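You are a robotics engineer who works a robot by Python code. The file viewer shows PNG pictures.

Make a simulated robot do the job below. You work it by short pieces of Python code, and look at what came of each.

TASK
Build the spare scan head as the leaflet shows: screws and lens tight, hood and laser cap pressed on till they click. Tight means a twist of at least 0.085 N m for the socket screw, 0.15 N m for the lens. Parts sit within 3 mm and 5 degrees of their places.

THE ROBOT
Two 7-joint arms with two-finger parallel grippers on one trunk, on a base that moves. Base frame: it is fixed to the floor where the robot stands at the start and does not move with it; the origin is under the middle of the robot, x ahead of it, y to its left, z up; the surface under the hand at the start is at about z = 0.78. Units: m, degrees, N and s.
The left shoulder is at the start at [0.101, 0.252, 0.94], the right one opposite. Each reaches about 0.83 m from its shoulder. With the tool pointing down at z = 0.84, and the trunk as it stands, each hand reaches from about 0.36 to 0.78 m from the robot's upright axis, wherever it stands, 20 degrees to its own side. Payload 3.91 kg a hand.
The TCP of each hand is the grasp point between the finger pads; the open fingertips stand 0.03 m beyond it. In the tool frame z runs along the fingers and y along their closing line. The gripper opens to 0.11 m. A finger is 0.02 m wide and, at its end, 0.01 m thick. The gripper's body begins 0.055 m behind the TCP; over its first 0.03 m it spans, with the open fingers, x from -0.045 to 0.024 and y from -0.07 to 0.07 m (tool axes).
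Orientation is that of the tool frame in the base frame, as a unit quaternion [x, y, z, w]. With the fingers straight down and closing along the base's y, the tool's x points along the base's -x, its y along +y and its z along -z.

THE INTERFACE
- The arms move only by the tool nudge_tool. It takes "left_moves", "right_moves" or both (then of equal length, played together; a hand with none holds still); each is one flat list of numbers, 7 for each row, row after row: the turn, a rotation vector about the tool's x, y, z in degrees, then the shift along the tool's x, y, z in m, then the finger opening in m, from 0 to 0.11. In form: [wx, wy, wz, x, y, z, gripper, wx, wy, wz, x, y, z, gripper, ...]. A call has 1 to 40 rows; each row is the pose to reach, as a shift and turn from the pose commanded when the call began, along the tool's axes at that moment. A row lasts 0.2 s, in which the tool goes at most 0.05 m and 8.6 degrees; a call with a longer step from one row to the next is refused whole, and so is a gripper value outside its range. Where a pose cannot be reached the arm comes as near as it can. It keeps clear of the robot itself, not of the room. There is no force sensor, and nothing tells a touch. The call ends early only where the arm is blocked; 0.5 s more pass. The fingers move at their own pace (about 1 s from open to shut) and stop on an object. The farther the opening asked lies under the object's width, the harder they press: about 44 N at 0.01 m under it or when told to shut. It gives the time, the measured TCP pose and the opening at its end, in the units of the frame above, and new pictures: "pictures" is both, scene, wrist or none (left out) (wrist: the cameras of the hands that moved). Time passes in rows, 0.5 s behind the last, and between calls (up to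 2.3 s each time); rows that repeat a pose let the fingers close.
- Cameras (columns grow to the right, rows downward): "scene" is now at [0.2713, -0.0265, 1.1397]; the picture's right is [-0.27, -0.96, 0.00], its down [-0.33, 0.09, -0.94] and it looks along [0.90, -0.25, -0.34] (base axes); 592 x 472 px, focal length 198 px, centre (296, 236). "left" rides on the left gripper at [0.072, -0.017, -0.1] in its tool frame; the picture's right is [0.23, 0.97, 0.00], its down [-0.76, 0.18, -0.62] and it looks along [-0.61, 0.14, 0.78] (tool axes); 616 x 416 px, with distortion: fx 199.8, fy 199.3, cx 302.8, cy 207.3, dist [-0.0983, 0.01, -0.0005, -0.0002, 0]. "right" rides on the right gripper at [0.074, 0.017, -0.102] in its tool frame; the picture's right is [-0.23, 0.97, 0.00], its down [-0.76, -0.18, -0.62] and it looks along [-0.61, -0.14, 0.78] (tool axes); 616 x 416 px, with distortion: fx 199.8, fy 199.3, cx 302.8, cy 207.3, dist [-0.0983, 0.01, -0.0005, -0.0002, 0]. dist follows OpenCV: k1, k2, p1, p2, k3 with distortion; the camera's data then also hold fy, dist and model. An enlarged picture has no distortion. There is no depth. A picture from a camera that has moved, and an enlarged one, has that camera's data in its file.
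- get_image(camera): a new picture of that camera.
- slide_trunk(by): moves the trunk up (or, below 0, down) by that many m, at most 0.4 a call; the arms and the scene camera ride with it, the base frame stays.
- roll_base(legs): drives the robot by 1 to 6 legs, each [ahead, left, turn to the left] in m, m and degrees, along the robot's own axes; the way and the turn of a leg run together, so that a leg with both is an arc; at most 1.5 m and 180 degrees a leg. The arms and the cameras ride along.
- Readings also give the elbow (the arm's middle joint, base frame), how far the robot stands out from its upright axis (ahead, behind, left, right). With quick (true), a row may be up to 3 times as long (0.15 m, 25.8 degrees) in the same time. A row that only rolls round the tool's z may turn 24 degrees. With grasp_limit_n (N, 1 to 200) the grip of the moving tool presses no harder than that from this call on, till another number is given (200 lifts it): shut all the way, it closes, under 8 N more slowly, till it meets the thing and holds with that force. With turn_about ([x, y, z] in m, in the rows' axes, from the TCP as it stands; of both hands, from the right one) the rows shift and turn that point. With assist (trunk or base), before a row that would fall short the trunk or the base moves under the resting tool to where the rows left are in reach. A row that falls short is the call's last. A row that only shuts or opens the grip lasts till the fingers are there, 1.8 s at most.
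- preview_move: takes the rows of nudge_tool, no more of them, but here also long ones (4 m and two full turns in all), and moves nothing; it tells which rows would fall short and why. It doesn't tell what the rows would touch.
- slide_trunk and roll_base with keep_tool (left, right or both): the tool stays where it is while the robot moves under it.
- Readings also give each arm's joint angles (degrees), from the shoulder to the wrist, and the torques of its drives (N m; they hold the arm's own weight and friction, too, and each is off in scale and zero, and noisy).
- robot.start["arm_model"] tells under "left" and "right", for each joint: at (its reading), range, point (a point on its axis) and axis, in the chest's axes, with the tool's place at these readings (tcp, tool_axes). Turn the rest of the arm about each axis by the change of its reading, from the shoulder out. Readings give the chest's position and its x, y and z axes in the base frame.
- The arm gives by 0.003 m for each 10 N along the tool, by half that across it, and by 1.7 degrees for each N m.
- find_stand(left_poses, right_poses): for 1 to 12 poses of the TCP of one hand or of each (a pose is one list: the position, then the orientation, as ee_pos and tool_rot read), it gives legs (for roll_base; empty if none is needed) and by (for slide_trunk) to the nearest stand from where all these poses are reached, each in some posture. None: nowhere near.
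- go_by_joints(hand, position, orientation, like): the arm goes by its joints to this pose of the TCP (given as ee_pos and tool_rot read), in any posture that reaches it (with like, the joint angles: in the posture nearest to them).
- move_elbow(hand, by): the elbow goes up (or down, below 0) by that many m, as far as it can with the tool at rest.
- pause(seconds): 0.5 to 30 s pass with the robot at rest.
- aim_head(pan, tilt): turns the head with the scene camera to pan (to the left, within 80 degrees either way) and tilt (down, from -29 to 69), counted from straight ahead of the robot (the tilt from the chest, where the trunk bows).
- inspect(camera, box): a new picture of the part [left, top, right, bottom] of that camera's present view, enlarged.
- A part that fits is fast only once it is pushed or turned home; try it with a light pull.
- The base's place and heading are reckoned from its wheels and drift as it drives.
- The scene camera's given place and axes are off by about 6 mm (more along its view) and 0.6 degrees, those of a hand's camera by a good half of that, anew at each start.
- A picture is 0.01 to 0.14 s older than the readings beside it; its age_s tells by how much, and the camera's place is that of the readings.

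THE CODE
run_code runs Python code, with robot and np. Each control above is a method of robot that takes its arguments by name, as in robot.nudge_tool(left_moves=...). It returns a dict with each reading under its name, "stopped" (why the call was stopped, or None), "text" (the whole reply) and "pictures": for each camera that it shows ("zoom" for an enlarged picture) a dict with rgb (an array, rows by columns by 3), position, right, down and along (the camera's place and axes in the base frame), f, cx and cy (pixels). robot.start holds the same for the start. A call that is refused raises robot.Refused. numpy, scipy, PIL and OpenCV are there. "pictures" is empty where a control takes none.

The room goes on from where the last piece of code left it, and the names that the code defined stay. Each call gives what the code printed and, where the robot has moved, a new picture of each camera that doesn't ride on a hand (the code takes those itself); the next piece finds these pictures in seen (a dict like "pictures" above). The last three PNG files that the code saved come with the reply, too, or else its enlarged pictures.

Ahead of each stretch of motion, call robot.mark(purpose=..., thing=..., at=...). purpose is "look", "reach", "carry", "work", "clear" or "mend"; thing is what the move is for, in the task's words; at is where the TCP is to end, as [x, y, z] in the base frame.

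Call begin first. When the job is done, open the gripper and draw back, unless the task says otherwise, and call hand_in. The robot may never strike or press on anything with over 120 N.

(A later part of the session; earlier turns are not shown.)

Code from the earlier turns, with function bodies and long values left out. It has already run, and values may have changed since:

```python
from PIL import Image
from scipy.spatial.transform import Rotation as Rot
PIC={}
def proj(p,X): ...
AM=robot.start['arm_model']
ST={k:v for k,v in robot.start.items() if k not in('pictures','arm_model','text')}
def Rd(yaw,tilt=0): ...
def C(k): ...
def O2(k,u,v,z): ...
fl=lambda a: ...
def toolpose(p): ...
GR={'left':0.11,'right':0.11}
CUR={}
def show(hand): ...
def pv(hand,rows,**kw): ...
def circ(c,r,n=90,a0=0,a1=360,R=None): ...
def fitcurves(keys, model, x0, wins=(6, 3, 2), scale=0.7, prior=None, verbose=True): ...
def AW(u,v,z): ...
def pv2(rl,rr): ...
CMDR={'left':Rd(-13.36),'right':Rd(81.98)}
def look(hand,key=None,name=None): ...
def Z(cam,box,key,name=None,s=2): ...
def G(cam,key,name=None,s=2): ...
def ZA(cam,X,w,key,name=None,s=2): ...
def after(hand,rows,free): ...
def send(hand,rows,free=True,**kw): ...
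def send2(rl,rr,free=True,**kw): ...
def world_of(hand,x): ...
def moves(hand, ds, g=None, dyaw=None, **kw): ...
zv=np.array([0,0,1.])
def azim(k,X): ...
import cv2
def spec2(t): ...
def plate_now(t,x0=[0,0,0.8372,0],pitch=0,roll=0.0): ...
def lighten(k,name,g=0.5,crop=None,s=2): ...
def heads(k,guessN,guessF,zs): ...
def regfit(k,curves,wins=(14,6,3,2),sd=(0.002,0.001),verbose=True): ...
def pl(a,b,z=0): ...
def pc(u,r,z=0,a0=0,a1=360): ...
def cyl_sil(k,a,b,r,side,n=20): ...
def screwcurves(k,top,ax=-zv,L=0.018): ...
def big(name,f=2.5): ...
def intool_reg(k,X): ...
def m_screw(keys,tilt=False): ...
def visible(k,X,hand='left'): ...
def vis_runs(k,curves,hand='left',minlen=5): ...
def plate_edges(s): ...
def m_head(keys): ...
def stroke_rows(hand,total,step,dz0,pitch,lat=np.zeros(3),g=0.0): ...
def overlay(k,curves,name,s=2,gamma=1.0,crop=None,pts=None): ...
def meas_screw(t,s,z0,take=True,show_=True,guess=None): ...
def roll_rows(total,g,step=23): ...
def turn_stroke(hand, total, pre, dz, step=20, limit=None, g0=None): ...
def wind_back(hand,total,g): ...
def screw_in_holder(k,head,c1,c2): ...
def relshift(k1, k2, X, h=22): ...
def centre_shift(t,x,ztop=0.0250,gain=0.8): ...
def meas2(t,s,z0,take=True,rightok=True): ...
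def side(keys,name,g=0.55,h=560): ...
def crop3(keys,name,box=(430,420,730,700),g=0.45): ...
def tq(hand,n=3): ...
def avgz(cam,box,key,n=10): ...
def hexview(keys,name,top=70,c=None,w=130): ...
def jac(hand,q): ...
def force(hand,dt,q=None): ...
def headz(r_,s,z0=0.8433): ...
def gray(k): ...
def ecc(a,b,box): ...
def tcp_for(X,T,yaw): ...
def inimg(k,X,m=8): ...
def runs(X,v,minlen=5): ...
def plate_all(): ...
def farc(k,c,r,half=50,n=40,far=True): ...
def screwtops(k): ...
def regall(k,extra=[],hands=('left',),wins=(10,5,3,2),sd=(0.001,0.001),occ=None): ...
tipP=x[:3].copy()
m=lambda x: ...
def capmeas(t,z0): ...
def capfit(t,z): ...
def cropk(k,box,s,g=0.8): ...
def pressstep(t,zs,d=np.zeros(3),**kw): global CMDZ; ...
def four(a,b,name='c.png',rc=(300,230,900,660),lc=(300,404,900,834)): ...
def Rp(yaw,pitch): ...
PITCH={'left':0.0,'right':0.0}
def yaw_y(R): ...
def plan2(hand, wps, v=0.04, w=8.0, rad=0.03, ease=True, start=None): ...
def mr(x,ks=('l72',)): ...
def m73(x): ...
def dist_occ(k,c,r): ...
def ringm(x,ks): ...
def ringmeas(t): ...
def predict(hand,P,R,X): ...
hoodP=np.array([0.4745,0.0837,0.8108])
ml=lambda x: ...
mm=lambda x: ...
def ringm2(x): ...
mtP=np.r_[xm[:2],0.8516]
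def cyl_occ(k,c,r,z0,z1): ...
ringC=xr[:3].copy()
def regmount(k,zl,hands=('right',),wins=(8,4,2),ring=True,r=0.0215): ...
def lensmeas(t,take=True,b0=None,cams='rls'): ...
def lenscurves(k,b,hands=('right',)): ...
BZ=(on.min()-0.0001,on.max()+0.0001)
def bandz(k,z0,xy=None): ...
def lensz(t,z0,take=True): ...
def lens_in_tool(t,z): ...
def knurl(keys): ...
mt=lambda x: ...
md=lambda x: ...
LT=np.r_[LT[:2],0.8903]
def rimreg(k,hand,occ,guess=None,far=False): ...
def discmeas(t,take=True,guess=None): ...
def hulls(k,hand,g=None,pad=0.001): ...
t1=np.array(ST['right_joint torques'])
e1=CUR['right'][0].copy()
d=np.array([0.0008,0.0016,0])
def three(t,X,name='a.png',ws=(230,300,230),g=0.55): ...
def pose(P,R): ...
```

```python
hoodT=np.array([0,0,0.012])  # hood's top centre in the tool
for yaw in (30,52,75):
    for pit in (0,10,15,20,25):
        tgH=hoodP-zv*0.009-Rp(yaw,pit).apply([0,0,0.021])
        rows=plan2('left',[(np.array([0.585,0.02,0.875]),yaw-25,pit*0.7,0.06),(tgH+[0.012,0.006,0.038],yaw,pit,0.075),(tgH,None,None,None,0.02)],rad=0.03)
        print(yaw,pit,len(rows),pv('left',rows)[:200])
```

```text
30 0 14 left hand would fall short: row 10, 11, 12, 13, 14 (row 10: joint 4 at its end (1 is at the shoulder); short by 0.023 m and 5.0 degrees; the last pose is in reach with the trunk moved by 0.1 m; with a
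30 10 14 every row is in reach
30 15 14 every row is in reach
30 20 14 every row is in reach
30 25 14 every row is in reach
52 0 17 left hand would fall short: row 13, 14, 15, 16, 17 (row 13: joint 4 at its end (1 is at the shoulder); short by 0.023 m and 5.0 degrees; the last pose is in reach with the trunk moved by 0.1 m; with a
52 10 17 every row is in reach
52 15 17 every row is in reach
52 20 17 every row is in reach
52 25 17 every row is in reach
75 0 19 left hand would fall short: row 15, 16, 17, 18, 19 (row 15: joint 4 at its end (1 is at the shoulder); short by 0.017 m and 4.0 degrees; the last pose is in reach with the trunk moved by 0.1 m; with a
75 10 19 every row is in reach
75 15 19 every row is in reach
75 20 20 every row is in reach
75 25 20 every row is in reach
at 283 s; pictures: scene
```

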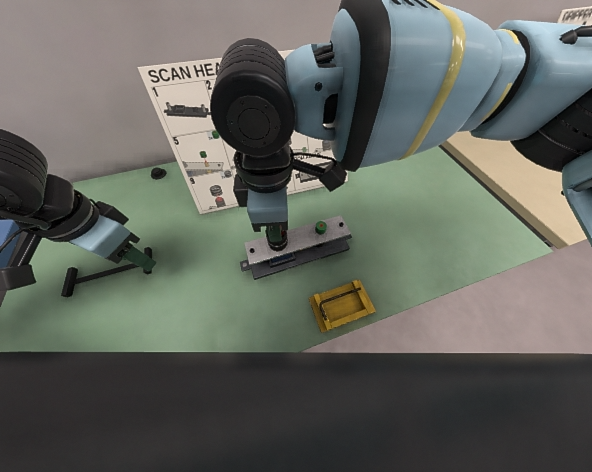

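```python
RP=np.array([0.405,-0.705,0.915]); print(predict('right',RP,Rd(12),np.array([mtP-zv*0.014,LT,LT+zv*0.04])).round(0))
yawH,pitH=52,12
tgH=hoodP-zv*0.009-Rp(yawH,pitH).apply([0,0,0.021])
rowsL=plan2('left',[(np.array([0.585,0.02,0.878]),yawH-25,pitH*0.8,0.06),(tgH+[0.012,0.008,0.036],yawH,pitH,0.075,0.03)],rad=0.04)
e=CUR['right'][0]
rowsR=plan2('right',[(e+zv*0.028,None,None,0.046,0.015),(np.array([0.46,-0.58,0.945]),35,None,None),(RP,12,None,None)],rad=0.025)
rowsR=np.vstack([[0,0,0,0,0,0,0.042],rowsR]); rowsR[1:,6]=np.maximum(rowsR[1:,6],0.042)
t=pv2(rowsL,rowsR); print(len(rowsL),len(rowsR),t)
if 'every row' in t:
    robot.mark(purpose='reach',thing='hood',at=fl(tgH))
    r=send2(rowsL,rowsR); PITCH['left']=pitH
    Z('left',[195,85,415,235],'l100'); overlay('l100',[circ(hoodP,0.025,40)],'a.png',gamma=0.7)
    ZA('right',mtP+zv*0.03,110,'r100'); overlay('r100',[circ(LT,0.02,40)],'b.png',gamma=0.6)
    ZA('scene',AW(0,0,0.85),125,'s100'); overlay('s100',[],'c.png',gamma=0.6)
```

```text
[[505. 214.]
 [535. 243.]
 [564. 272.]]
16 11 every row is in reach
Traceback (most recent call last):
  File "code37", line 40, in send2
    after('left',rl,free); after('right',rr,free); show('left');show('right'); return r
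    ~~~~~^^^^^^^^^^^^^^^^
  File "code37", line 29, in after
    GR[hand]=float(rows[-1][6]); CMDR[hand]=CMDR[hand]*Rot.from_rotvec(rows[-1][:3],degrees=True); look(hand)
                                                                                                   ~~~~^^^^^^
  File "code37", line 13, in look
    addsamp(hand,p,ST[hand+'_ee_pos'],ST[hand+'_tool_rot']); CUR[hand]=measured(hand,p); setpose(p,hand)
                                                                       ~~~~~~~~^^^^^^^^
  File "code37", line 6, in measured
    e1,R1=toolpose(p); e2,R2=pose(hand)
                             ~~~~^^^^^^
TypeError: pose() missing 1 required positional argument: 'R'
at 287 s; pictures: scene
```

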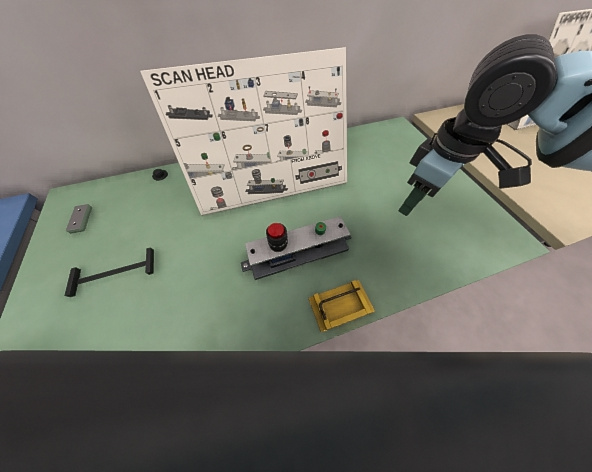

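```python
def pose(hand): return np.array(ST[hand+'_ee_pos']),Rot.from_quat(ST[hand+'_tool_rot'])
look('left'); after('right',rowsR,True); PITCH['left']=pitH; show('left'); show('right')
print(ST['stopped'],yaw_y(CMDR['left']),yaw_y(CMDR['right']),GR,np.degrees((CMDR['left'].inv()*CUR['left'][1]).as_rotvec()))
Z('left',[195,85,415,235],'l100'); overlay('l100',[circ(hoodP,0.025,40)],'a.png',gamma=0.7)
ZA('right',mtP+zv*0.03,110,'r100'); overlay('r100',[circ(LT,0.02,40)],'b.png',gamma=0.6)
ZA('scene',AW(0,0,0.85),125,'s100'); overlay('s100',[],'c.png',gamma=0.6)
```

```text
left tcp [0.488  0.0947 0.8582] yaw 52.09 lean [-7.05 -9.39] grip 0.0751 q [128.1, 144.0, -98.0, 140.5, -84.9, 93.0, -98.5] tq [-5.18, 0.15, 8.84, 2.45, 0.39, 0.27, -0.15]
right tcp [ 0.4048 -0.7041  0.914 ] yaw 12.33 lean [0.12 0.14] grip 0.046 q [130.4, 51.4, -95.7, 111.9, 95.6, -89.1, 15.7] tq [11.86, 0.12, 7.43, -1.67, 0.03, 0.16, 0.08]
None 52.00000000000003 12.027167080504817 {'left': 0.075, 'right': 0.046} [ 0.2205 -0.1749 -0.0831]
at 287 s; pictures: a.png, b.png, c.png
```

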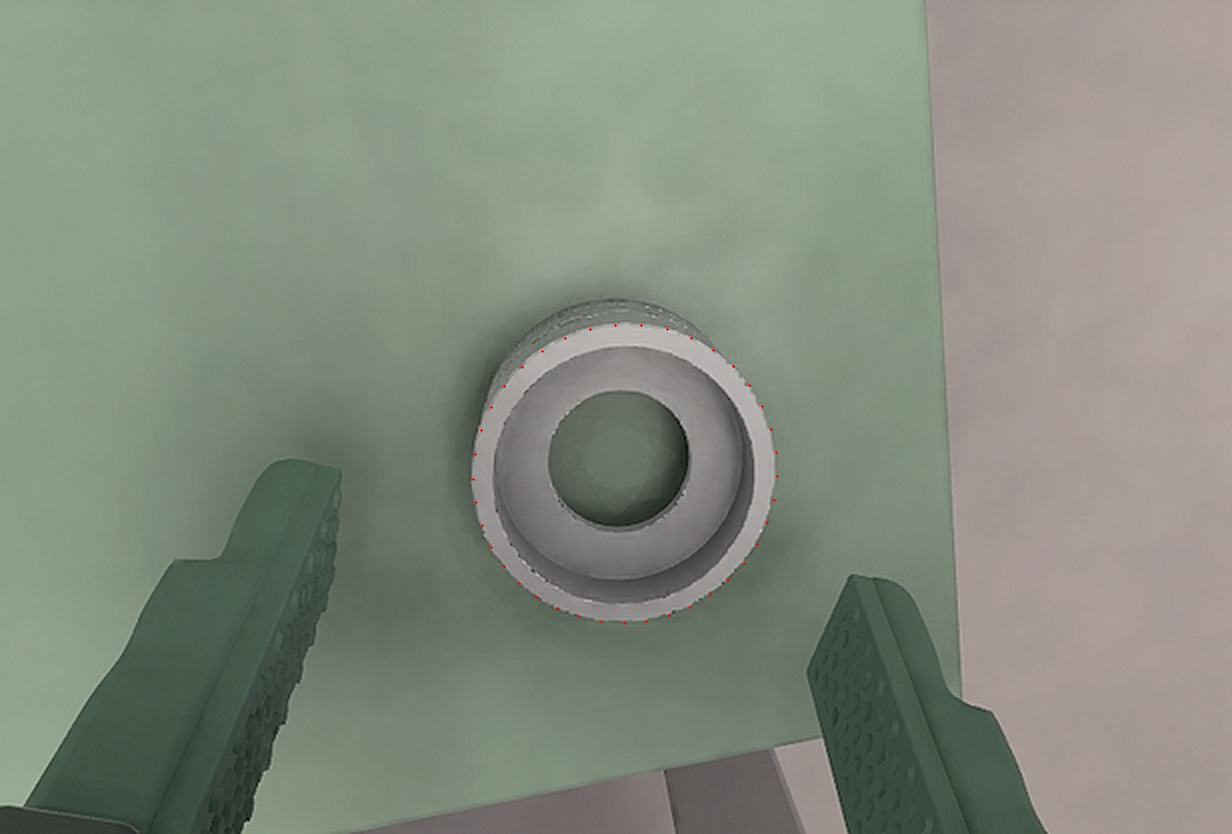

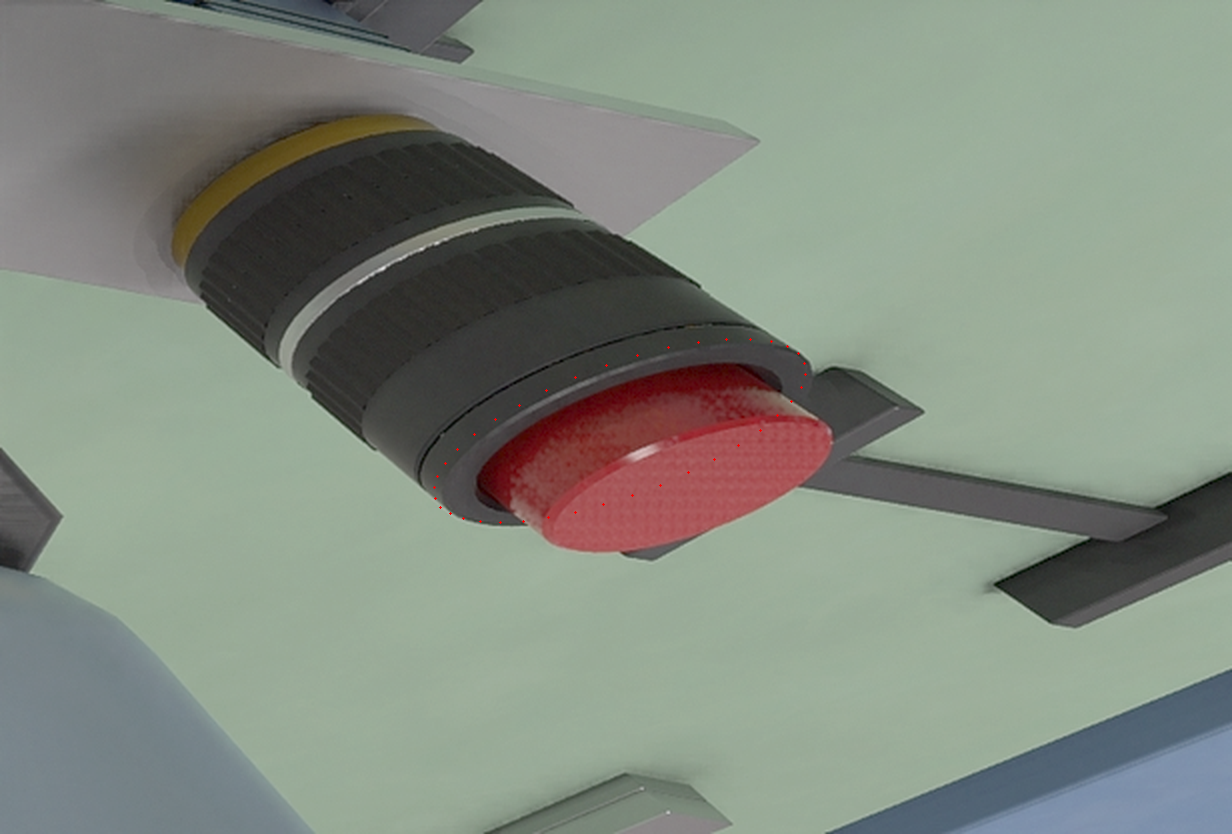

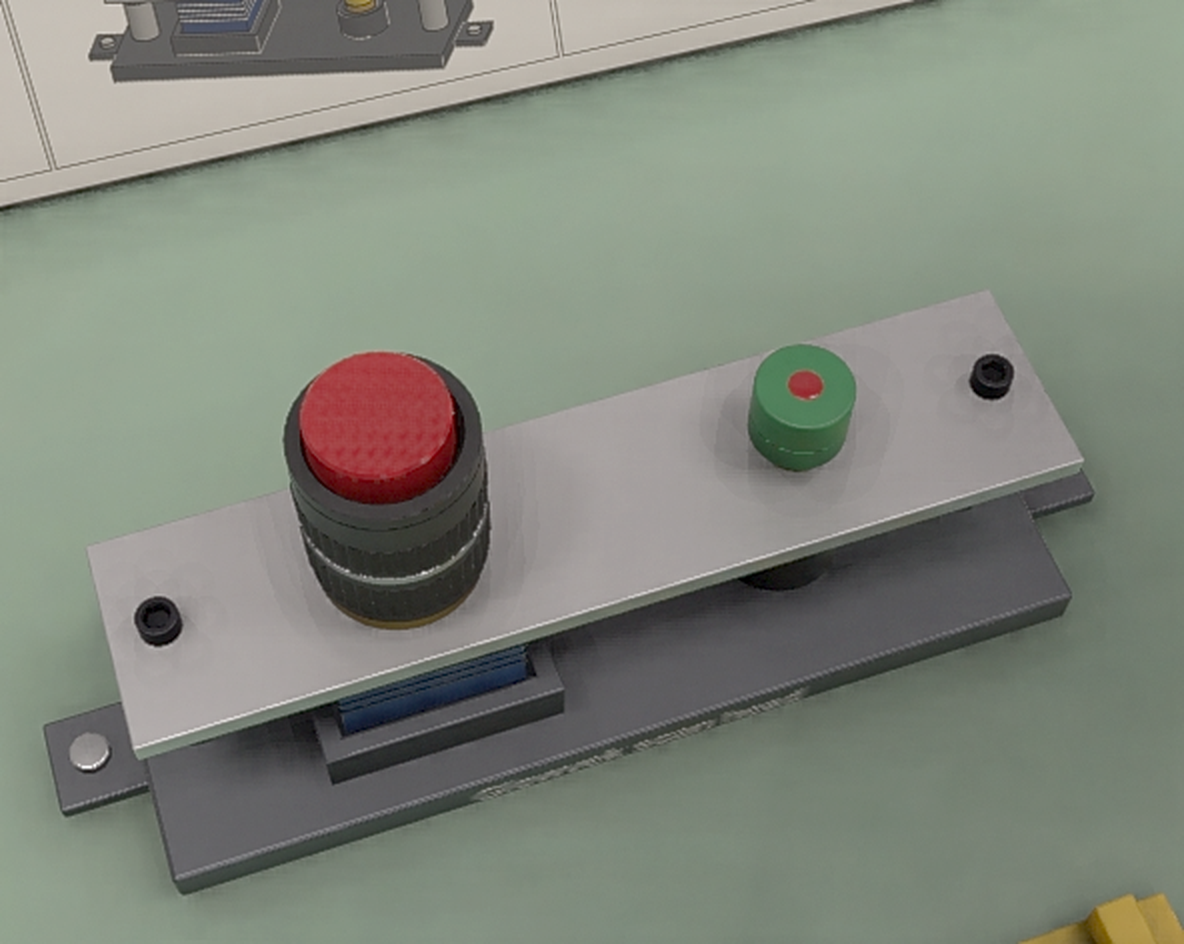

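```python
k='l100'
def mh(x):
    c=np.r_[x[:2],0]; return [(k,farc(k,c+zv*x[2],x[3],100,80),0),(k,circ(c+zv*x[2],x[4],80),0),(k,farc(k,c+zv*0.7802,x[3]-0.0001,40,40,far=False),0),(k,farc(k,c+zv*(x[2]-x[5]),x[4],60,40),0),(k,circ(c+zv*(x[2]-x[5]),x[6],60),0)]
xh=fitcurves([k],mh,[*hoodP,0.0248,0.0213,0.012,0.012],wins=(8,4,2)); print(xh*1000)
overlay(k,[c[::2] for _,c,_ in mh(xh)],None,gamma=0.7,crop=(450,280,800,640)).resize((875,900),Image.LANCZOS).save('a.png')
im=Image.new('RGB',(1700,800)); im.paste(cropk('s48a',(500,685,660,845),5),(0,0)); im.paste(cropk('s48a',(850,530,1010,690),5),(850,0)); im.save('b.png')
overlay('s3_hood',[],'c.png',gamma=0.8)
```

```text
fit [0.4746 0.0827 0.8132 0.0245 0.0213 0.0117 0.0123] n 300 median |r| 0.17 inliers 0.95
[474.5579  82.6476 813.2124  24.5075  21.2974  11.6599  12.3041]
at 287 s; pictures: a.png, b.png, c.png
```

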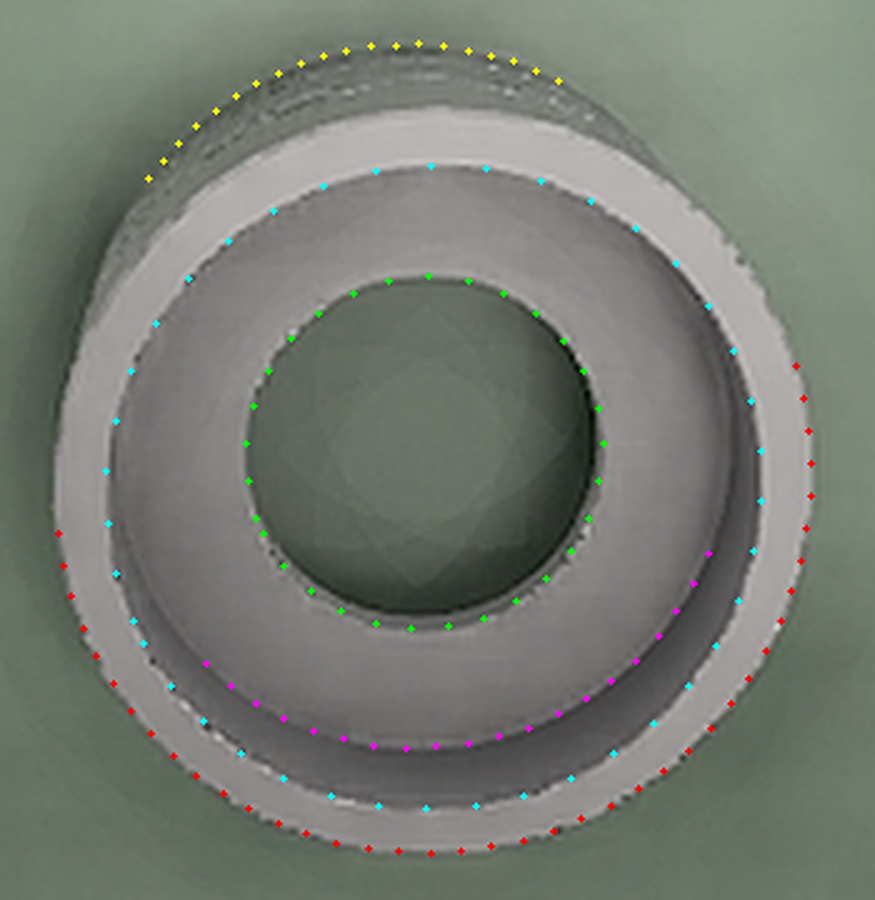

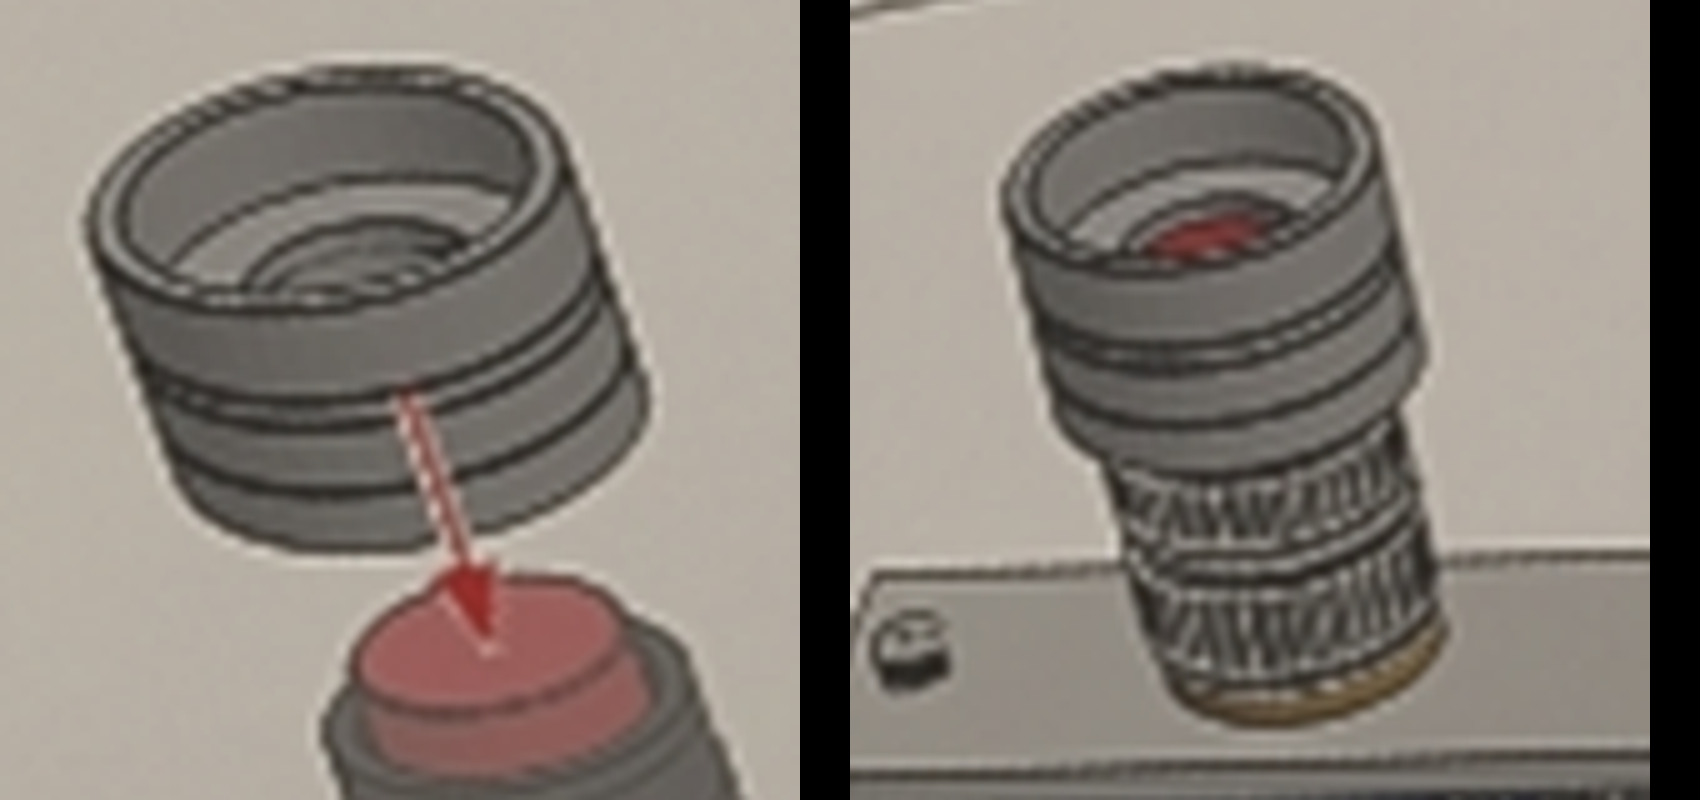

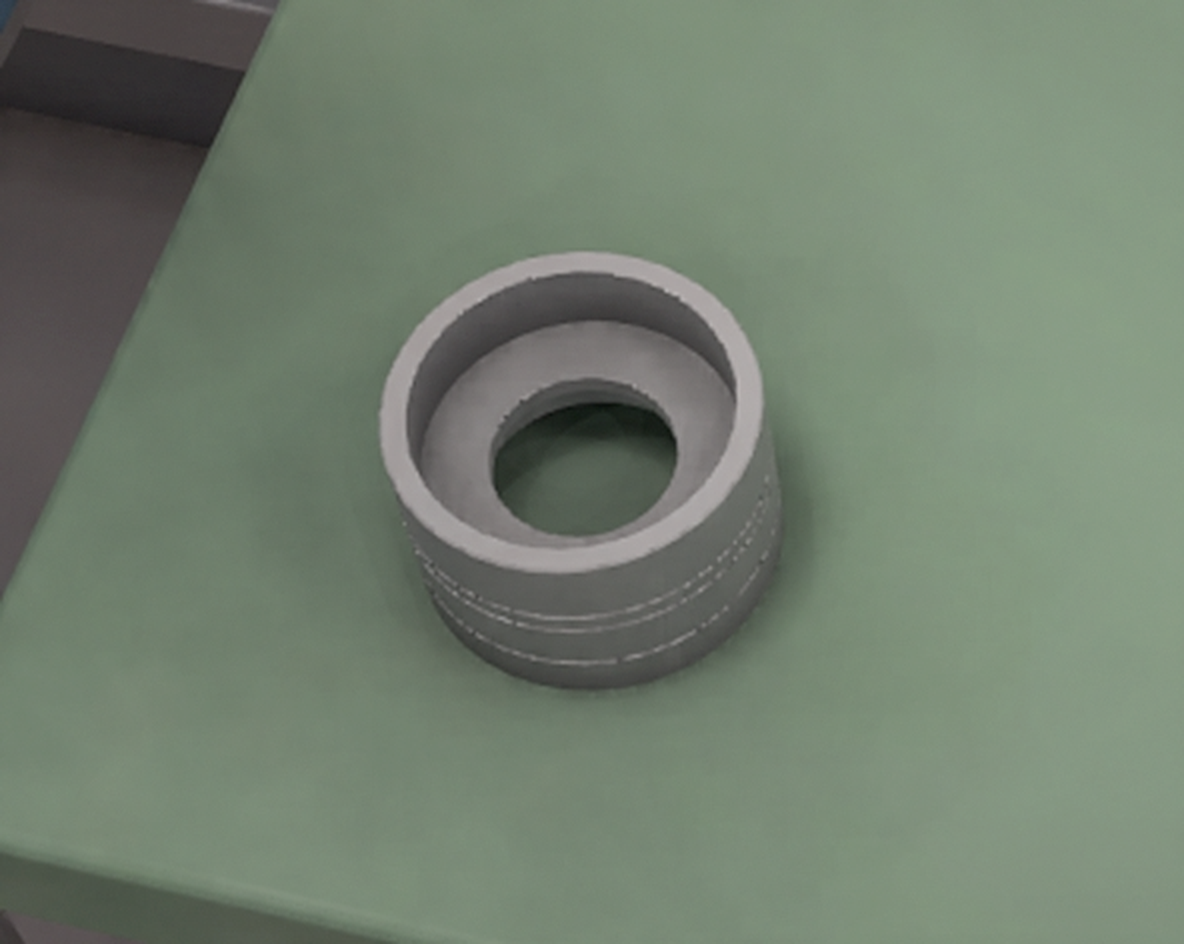

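```python
hoodH=0.032; hoodR=0.0246
c=O2('l100',*(2*proj(C('l100'),xh[:3])[0]),0.78+hoodH); print(c)
q=intool_reg('l100',c-zv*0.0105); sh=q-np.array([0,-0.0003,0.021]); print(sh*1000)
rows=[[0,0,0,sh[0]*min(1,f*1.3),sh[1],sh[2]*f,g] for f,g in((0.3,0.072),(0.75,0.068),(1,0.062))]+[[0,0,0,*sh,0.0]]
t=pv('left',rows); print(t)
if 'every row' in t:
    r=send('left',np.array(rows),free=False,grasp_limit_n=200); show('left')
    Z('left',[195,85,415,235],'l101'); k='l101'
    def mh2(x):
        c=np.r_[x[:2],0]; zt=x[2]
        return [(k,farc(k,c+zv*zt,hoodR,50,50),0),(k,farc(k,c+zv*zt,0.0213,50,40),0),(k,farc(k,c+zv*zt,0.0213,50,40,far=False),0),(k,farc(k,c+zv*0.7802,hoodR-0.0001,30,30,far=False),0),(k,circ(c+zv*(zt-0.0118),0.0123,60),0)]
    x=fitcurves([k],mh2,[*c[:2],0.78+hoodH],wins=(12,5,2)); print(x)
    overlay(k,[c[::2] for _,c,_ in mh2(x)],'a.png',gamma=0.7)
```

```text
[0.4746 0.083  0.812 ]
[ 5.4603  3.9157 38.0668]
every row is in reach
left tcp [0.4779 0.087  0.8226] yaw 52.05 lean [-7.21 -9.23] grip 0.0481 q [122.9, 143.6, -106.3, 141.6, -91.1, 83.0, -98.2] tq [-4.54, 0.96, 8.52, 2.8, 0.43, 0.24, -0.21]
fit [0.4753 0.0827 0.8127] n 219 median |r| 0.32 inliers 0.86
[0.4752 0.0827 0.8127]
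at 289 s; pictures: scene, a.png
```

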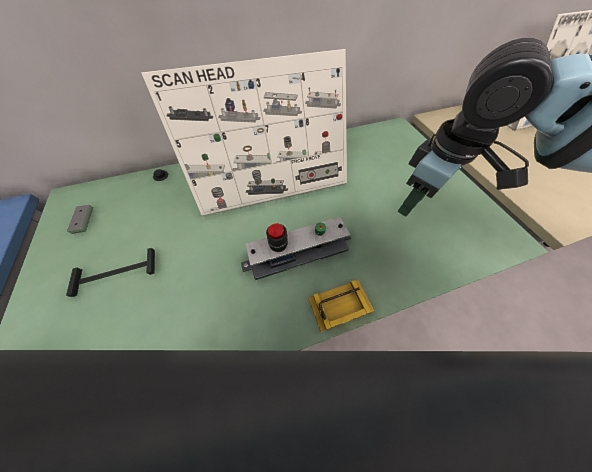

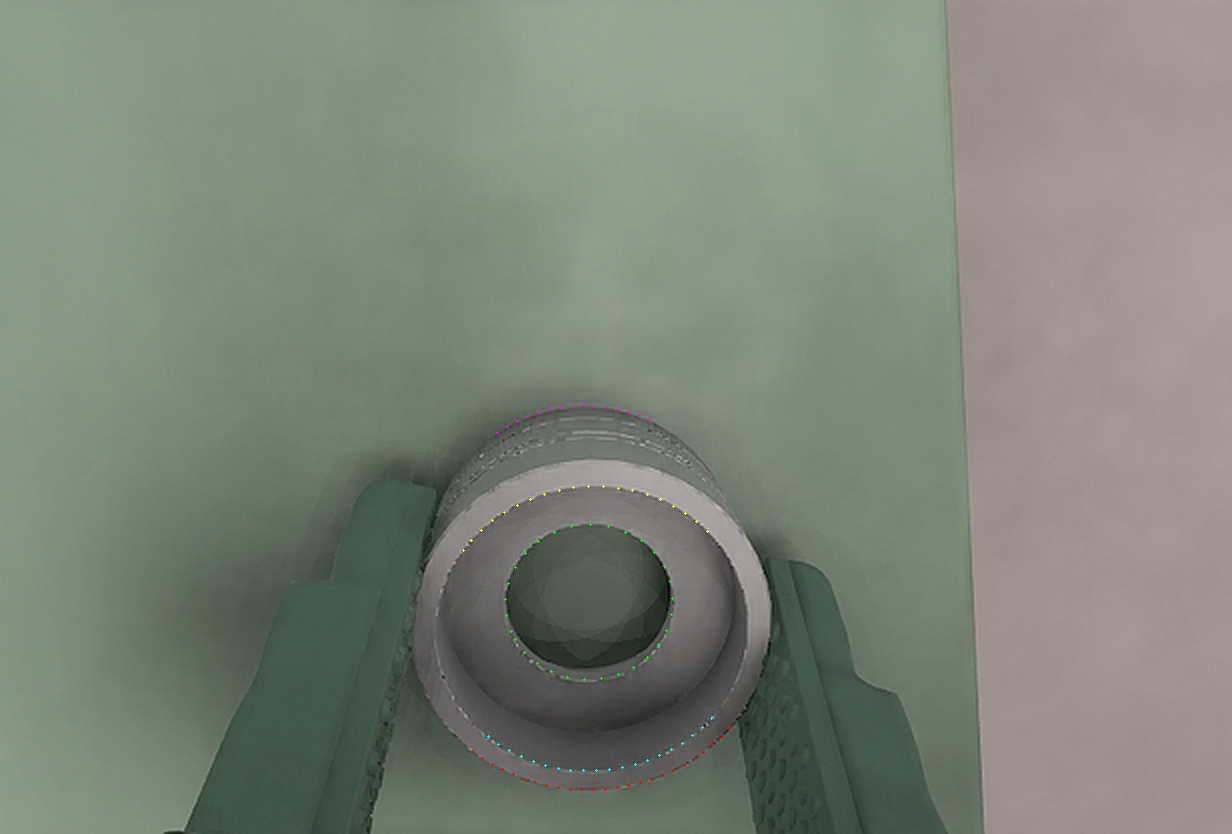

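```python
hoodH=0.0325
hoodB=intool_reg('l101',np.r_[x[:2],0.78]); hoodAx=toolpose(PIC['l101'])[1].inv().apply(zv); print(hoodB*1000,hoodAx)
e=CUR['left'][0]; tg=LT+zv*0.007-Rp(52,pitH).apply(hoodB)
rows=plan2('left',[(e+[0.015,0.010,0.04],None,None,None,0.025),(np.array([0.60,0.0,0.90]),None,None,None),(np.array([0.615,-0.2,0.955]),None,None,None),(tg+zv*0.028,None,None,None),(tg,None,None,None,0.012)],rad=0.05)
t=pv('left',rows); print(len(rows),t)
P=e+CMDR['left'].apply(rows[:,3:6]); B=P+Rp(52,pitH).apply(hoodB); print(np.c_[np.linalg.norm(B[:,:2]-LT[:2],axis=1),B[:,2]-LT[2]][-8:].round(4))
```

```text
[-3.8212 -0.5088 42.6925] [ 0.2044  0.0001 -0.9789]
20 every row is in reach
[[0.1733 0.0263]
 [0.1337 0.0283]
 [0.0941 0.0303]
 [0.0545 0.0323]
 [0.0196 0.0323]
 [0.0003 0.0243]
 [0.     0.0124]
 [0.     0.007 ]]
at 289 s; pictures: scene
```

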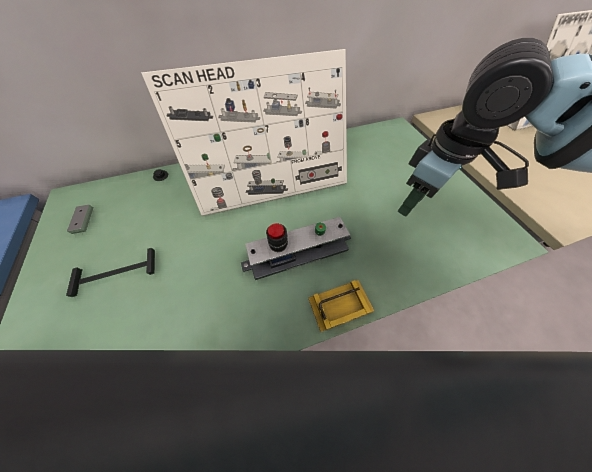

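```python
robot.mark(purpose='carry',thing='hood',at=fl(tg-zv*0.015))
r=send('left',rows); show('left')
Z('left',[195,85,415,235],'l102'); ZA('right',mtP+zv*0.04,120,'r102'); ZA('scene',mtP+zv*0.03,90,'s102')
cb=world_of('left',hoodB)
for k,n in (('l102','a.png'),('r102','b.png'),('s102','c.png')): overlay(k,[circ(LT,0.02,40),circ(cb,hoodR,40),circ(cb+zv*hoodH,hoodR,40),circ(LT+zv*0.008,0.015,40)],n,gamma=0.6)
```

```text
left tcp [ 0.4926 -0.4289  0.9409] yaw 52.04 lean [-7.22 -9.21] grip 0.0481 q [124.1, 28.3, -83.4, 117.5, -83.1, 84.1, -6.2] tq [16.37, 2.11, 10.79, 0.74, 0.15, -0.06, -0.19]
at 293 s; pictures: scene, a.png, b.png, c.png
```

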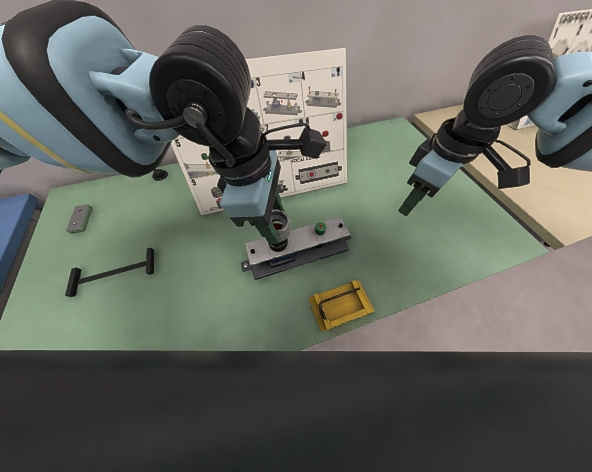

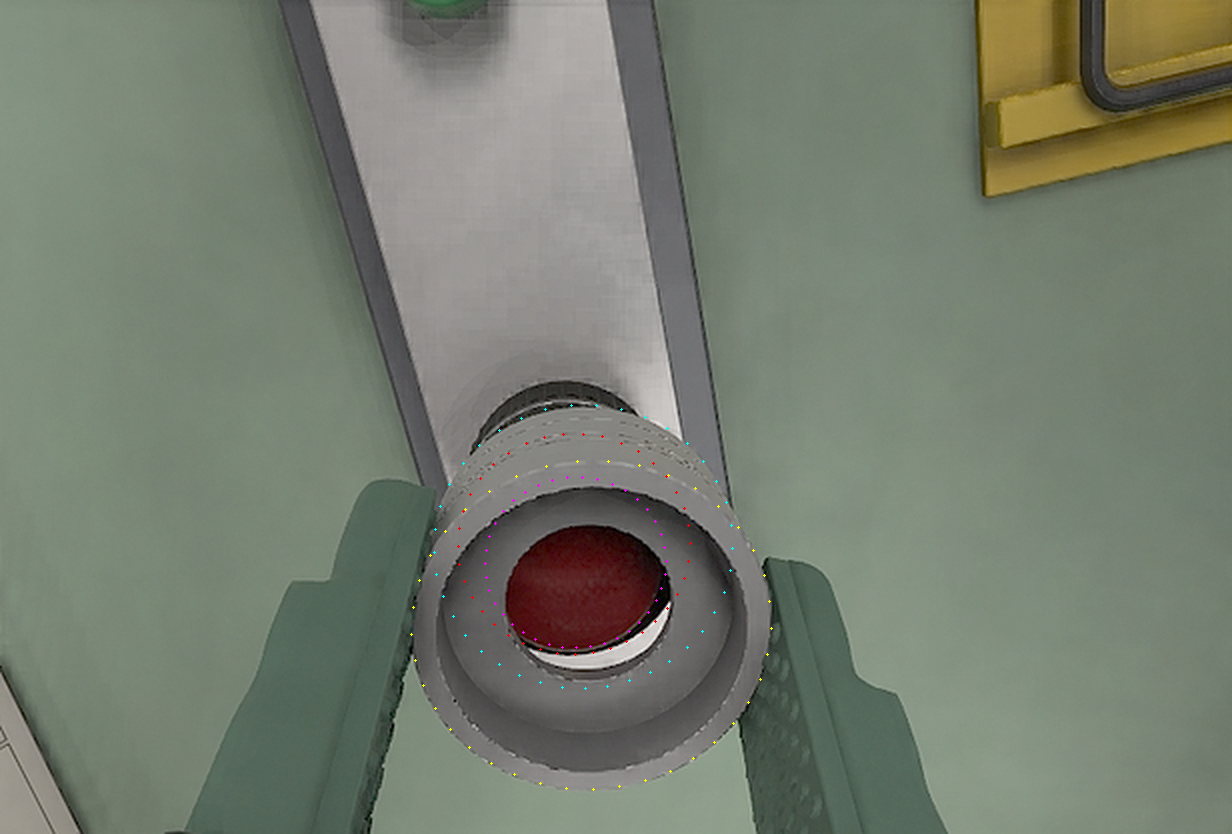

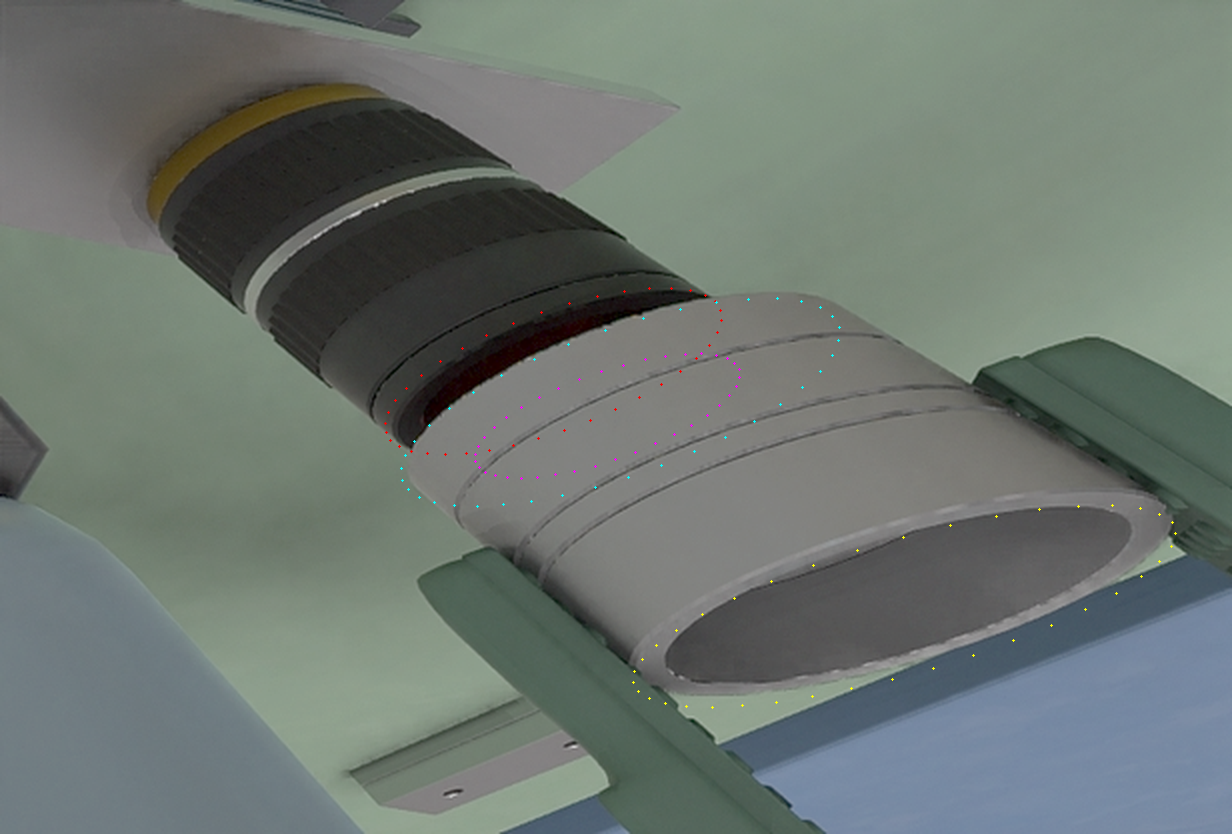

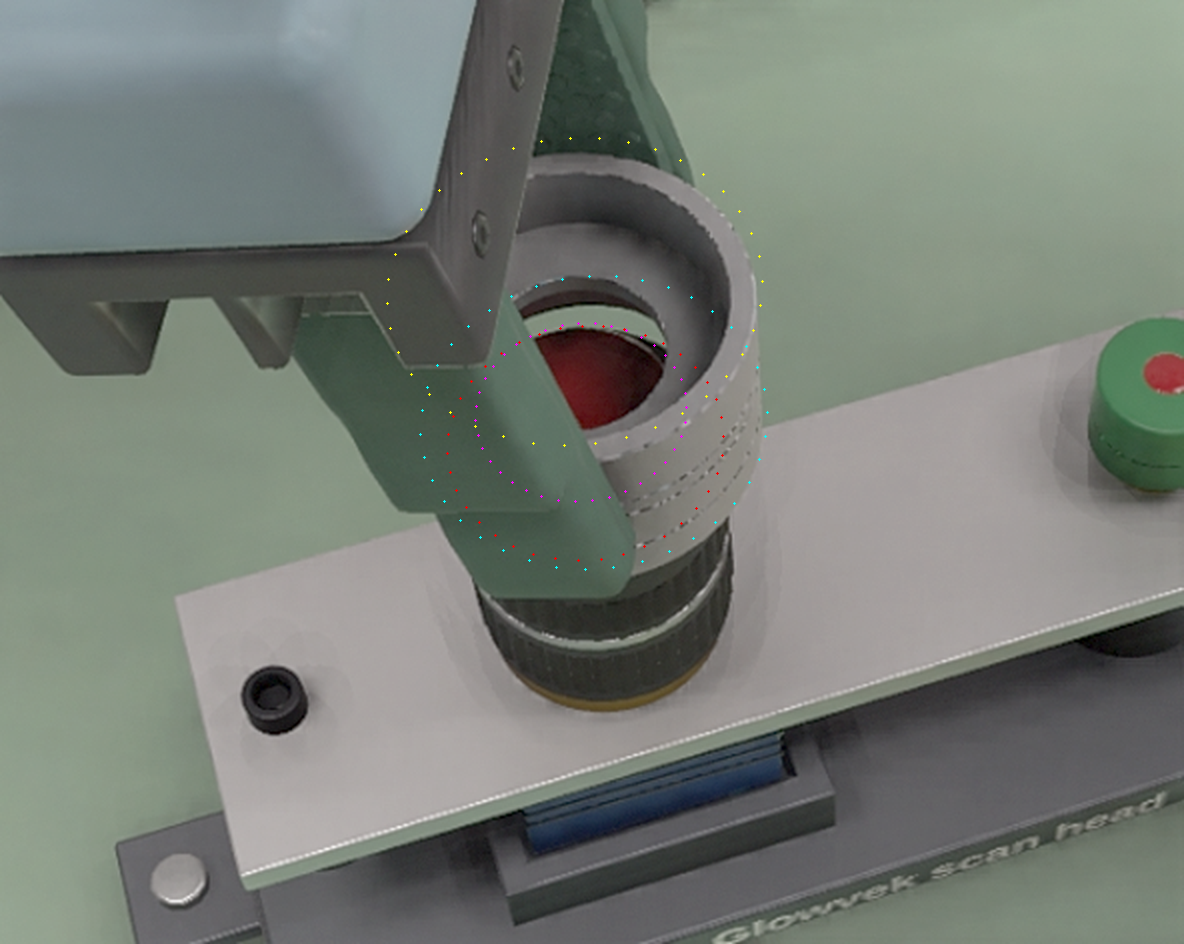

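```python
def lensreg(k,zh,wins=(10,4,2)):
    oh=cyl_occ(k,LT,0.0275,zh-0.001,zh+0.036); ol=cyl_occ(k,LT,0.0215,0.8372,0.89); oc=cyl_occ(k,tipP,0.014,0.8372,0.863); cs=[]
    for X in plate_all()+screwtops(k): cs+=runs(X,inimg(k,X)&oh(X)&ol(X)&oc(X)&visible(k,X,'left'))
    regfit(k,cs,wins=wins,sd=(0.002,0.001),verbose=False)
    zb=0.84435
    for X in [farc(k,np.r_[LT[:2],zb+b],0.0203,60,50,far=False) for b in BZ]+[farc(k,ringC+zv*0.0002,0.0188,50,30,far=False)]: cs+=runs(X,inimg(k,X)&oh(X)&visible(k,X,'left'))
    regfit(k,cs,wins=(3,2),sd=(0.002,0.001)); return cs
def hoodcv(k,x):
    R=Rot.from_rotvec([x[3],x[4],0]); n=R.apply(zv); b=x[:3]; a=azim(k,b); H=x[5]
    out=[circ(b+n*0.0002,x[6]-0.0001,70,a-75,a+75,R=R),circ(b+n*(H-0.0002),x[6]-0.0001,80,a+100,a+260,R=R)]
    if k[0]=='r': out+=[cyl_sil(k,b+n*0.002,b+n*0.015,x[6],s) for s in(-1,1)]
    if k[0]=='s': out+=[circ(b+n*H,0.0213,60,a-60,a+60,R=R)]
    return out
def hoodmeas(t,take=True,b0=None,fixshape=True,name='a.png'):
    global hoodH,hoodR
    if take: Z('left',[195,85,415,235],'l'+t); ZA('right',mtP+zv*0.04,120,'r'+t); ZA('scene',mtP+zv*0.03,90,'s'+t)
    cb=world_of('left',hoodB) if b0 is None else b0; ks=['r'+t,'s'+t]
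    CS={k:lensreg(k,cb[2],wins=(5,3,2)) for k in ks}; x0=np.r_[cb,0,0,hoodH,hoodR]
    masks={k:[inimg(k,X)&visible(k,X,'left') for X in hoodcv(k,x0)] for k in ks}
    m=lambda x:[(k,Y,0) for k in ks for X,v in zip(hoodcv(k,x),masks[k]) for Y in runs(X,v)]
    s=1e-6 if fixshape else 0.002
    x=fitcurves(ks,m,x0,wins=(10,5,2,2),prior=lambda y:[(y[5]-hoodH)/s,(y[6]-hoodR)/s,y[3]/0.01,y[4]/0.01])
    print('offset',((x[:3]-LT)*1000).round(2),'tilt',np.degrees(x[3:5]).round(2),'H,R',x[5:]*1000)
    im=Image.new('RGB',(1600,800))
    for i,k in enumerate(ks):
        c=2*proj(C(k),LT)[0]; w=480 if k[0]=='r' else 320
        im.paste(overlay(k,[Y[::2] for q,Y,_ in m(x) if q==k]+[np.vstack(CS[k])[::2]],None,gamma=0.6).crop((int(c[0]-w+(100 if k[0]=='r' else 0)),int(c[1]-w),int(c[0]+w+(100 if k[0]=='r' else 0)),int(c[1]+w))).resize((800,800),Image.LANCZOS),(800*i,0))
    im.save(name); return x
hoodH=0.032
xh=hoodmeas('102',take=False,b0=world_of('left',hoodB)+[-0.001,0,-0.0007],fixshape=False)
```

```text
regfit r102 [0.01 0.45 0.26] [-0.013 -0.001  0.002] med 0.21
regfit s102 [-0.13  0.06 -0.37] [-0.02  -0.016  0.029] med 0.38
fit [ 0.4897 -0.432   0.8967  0.0025 -0.0095  0.032   0.025 ] n 229 median |r| 0.21 inliers 0.92
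offset [-2.2   0.18  6.36] tilt [ 0.14 -0.55] H,R [31.9582 24.9979]
at 293 s; pictures: a.png
```

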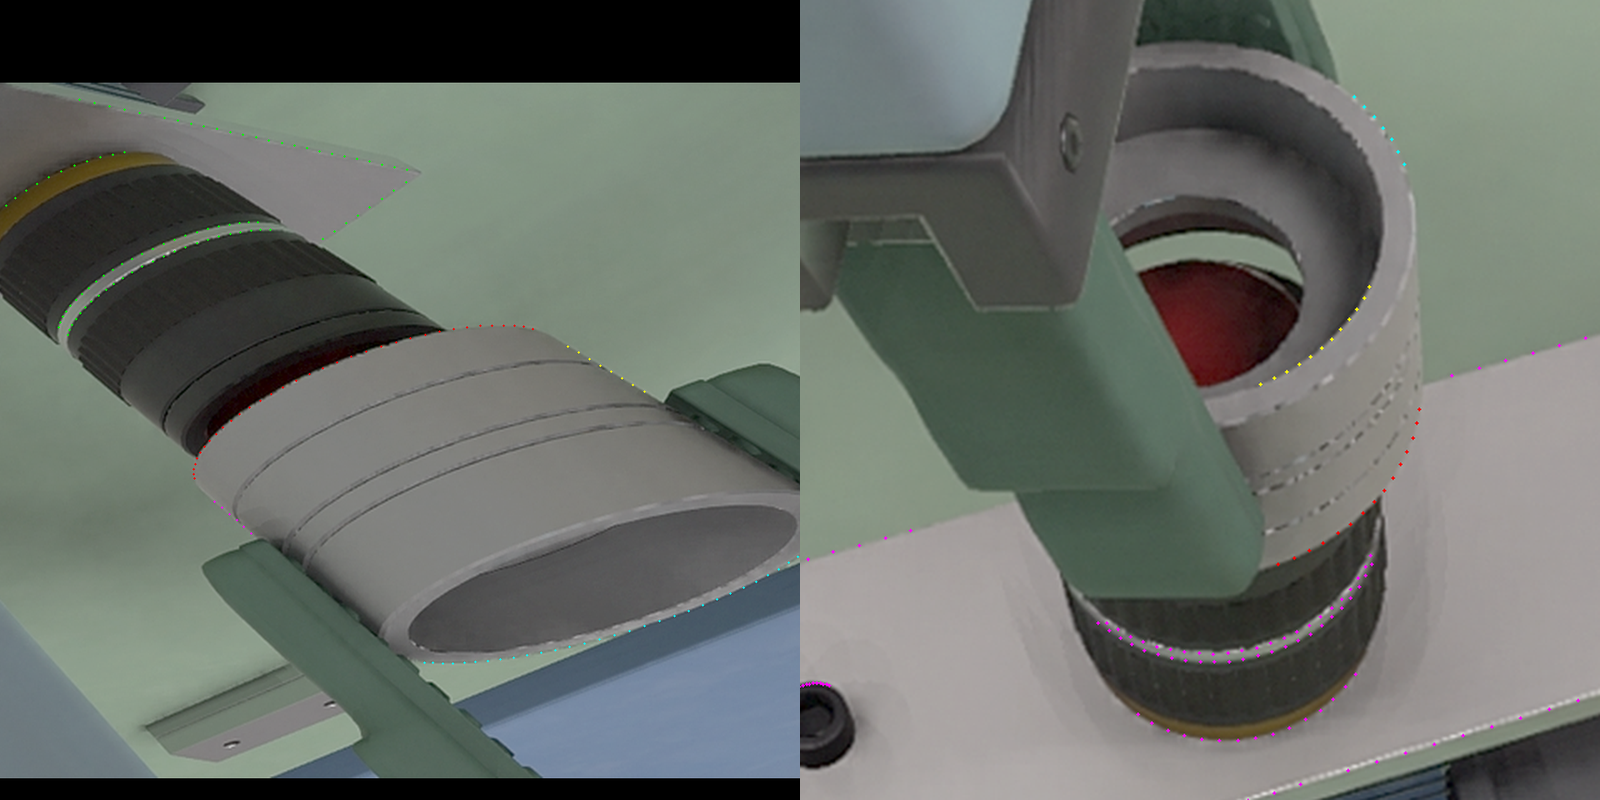

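```python
hoodH,hoodR=0.032,0.025
t1=np.array(ST['left_joint torques']); e1=CUR['left'][0].copy(); CMDZ=0; h1=xh[2]; xhl=xh[:3].copy(); el=e1.copy()
def hstep(t,zs,d=np.zeros(3),**kw):
    global CMDZ,xhl,el
    r=send('left',moves('left',[d-zv*z for z in zs]),free=False,**kw); CMDZ+=zs[-1]; show('left')
    print('cmd',round(CMDZ*1000,1),'free depth',round((LT[2]-h1+CMDZ)*1000,1),'moved',(CUR['left'][0]-e1)*1000,'F',force('left',np.array(ST['left_joint torques'])-t1))
    b0=xhl+(CUR['left'][0]-el)*[0.3,0.3,1]+d*0.7; x=hoodmeas(t,b0=b0); xhl=x[:3].copy(); el=CUR['left'][0].copy(); return x
xh=hstep('103',(0.001,0.0035,0.0065,0.009),d=np.array([0.0022,-0.0002,0]))
```

```text
left tcp [ 0.4958 -0.4285  0.9311] yaw 52.11 lean [-7.38 -9.2 ] grip 0.0481 q [123.1, 28.6, -84.0, 117.2, -84.1, 83.6, -6.9] tq [16.35, 1.66, 10.44, 0.35, -0.19, 0.09, -0.19]
cmd 9.0 free depth 2.6 moved [ 3.2226  0.4058 -9.8813] F [ 0.7829 -1.0971 -1.1981]
regfit r103 [ 0.04  0.87 -0.08] [-0.015 -0.011 -0.002] med 0.33
regfit s103 [-0.09  0.02 -0.2 ] [-0.015 -0.007  0.028] med 0.42
fit [ 0.4927 -0.4326  0.8872 -0.0298  0.0046  0.032   0.025 ] n 228 median |r| 0.59 inliers 0.59
offset [ 0.75 -0.47 -3.12] tilt [-1.71  0.26] H,R [32. 25.]
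at 294 s; pictures: scene, a.png
```

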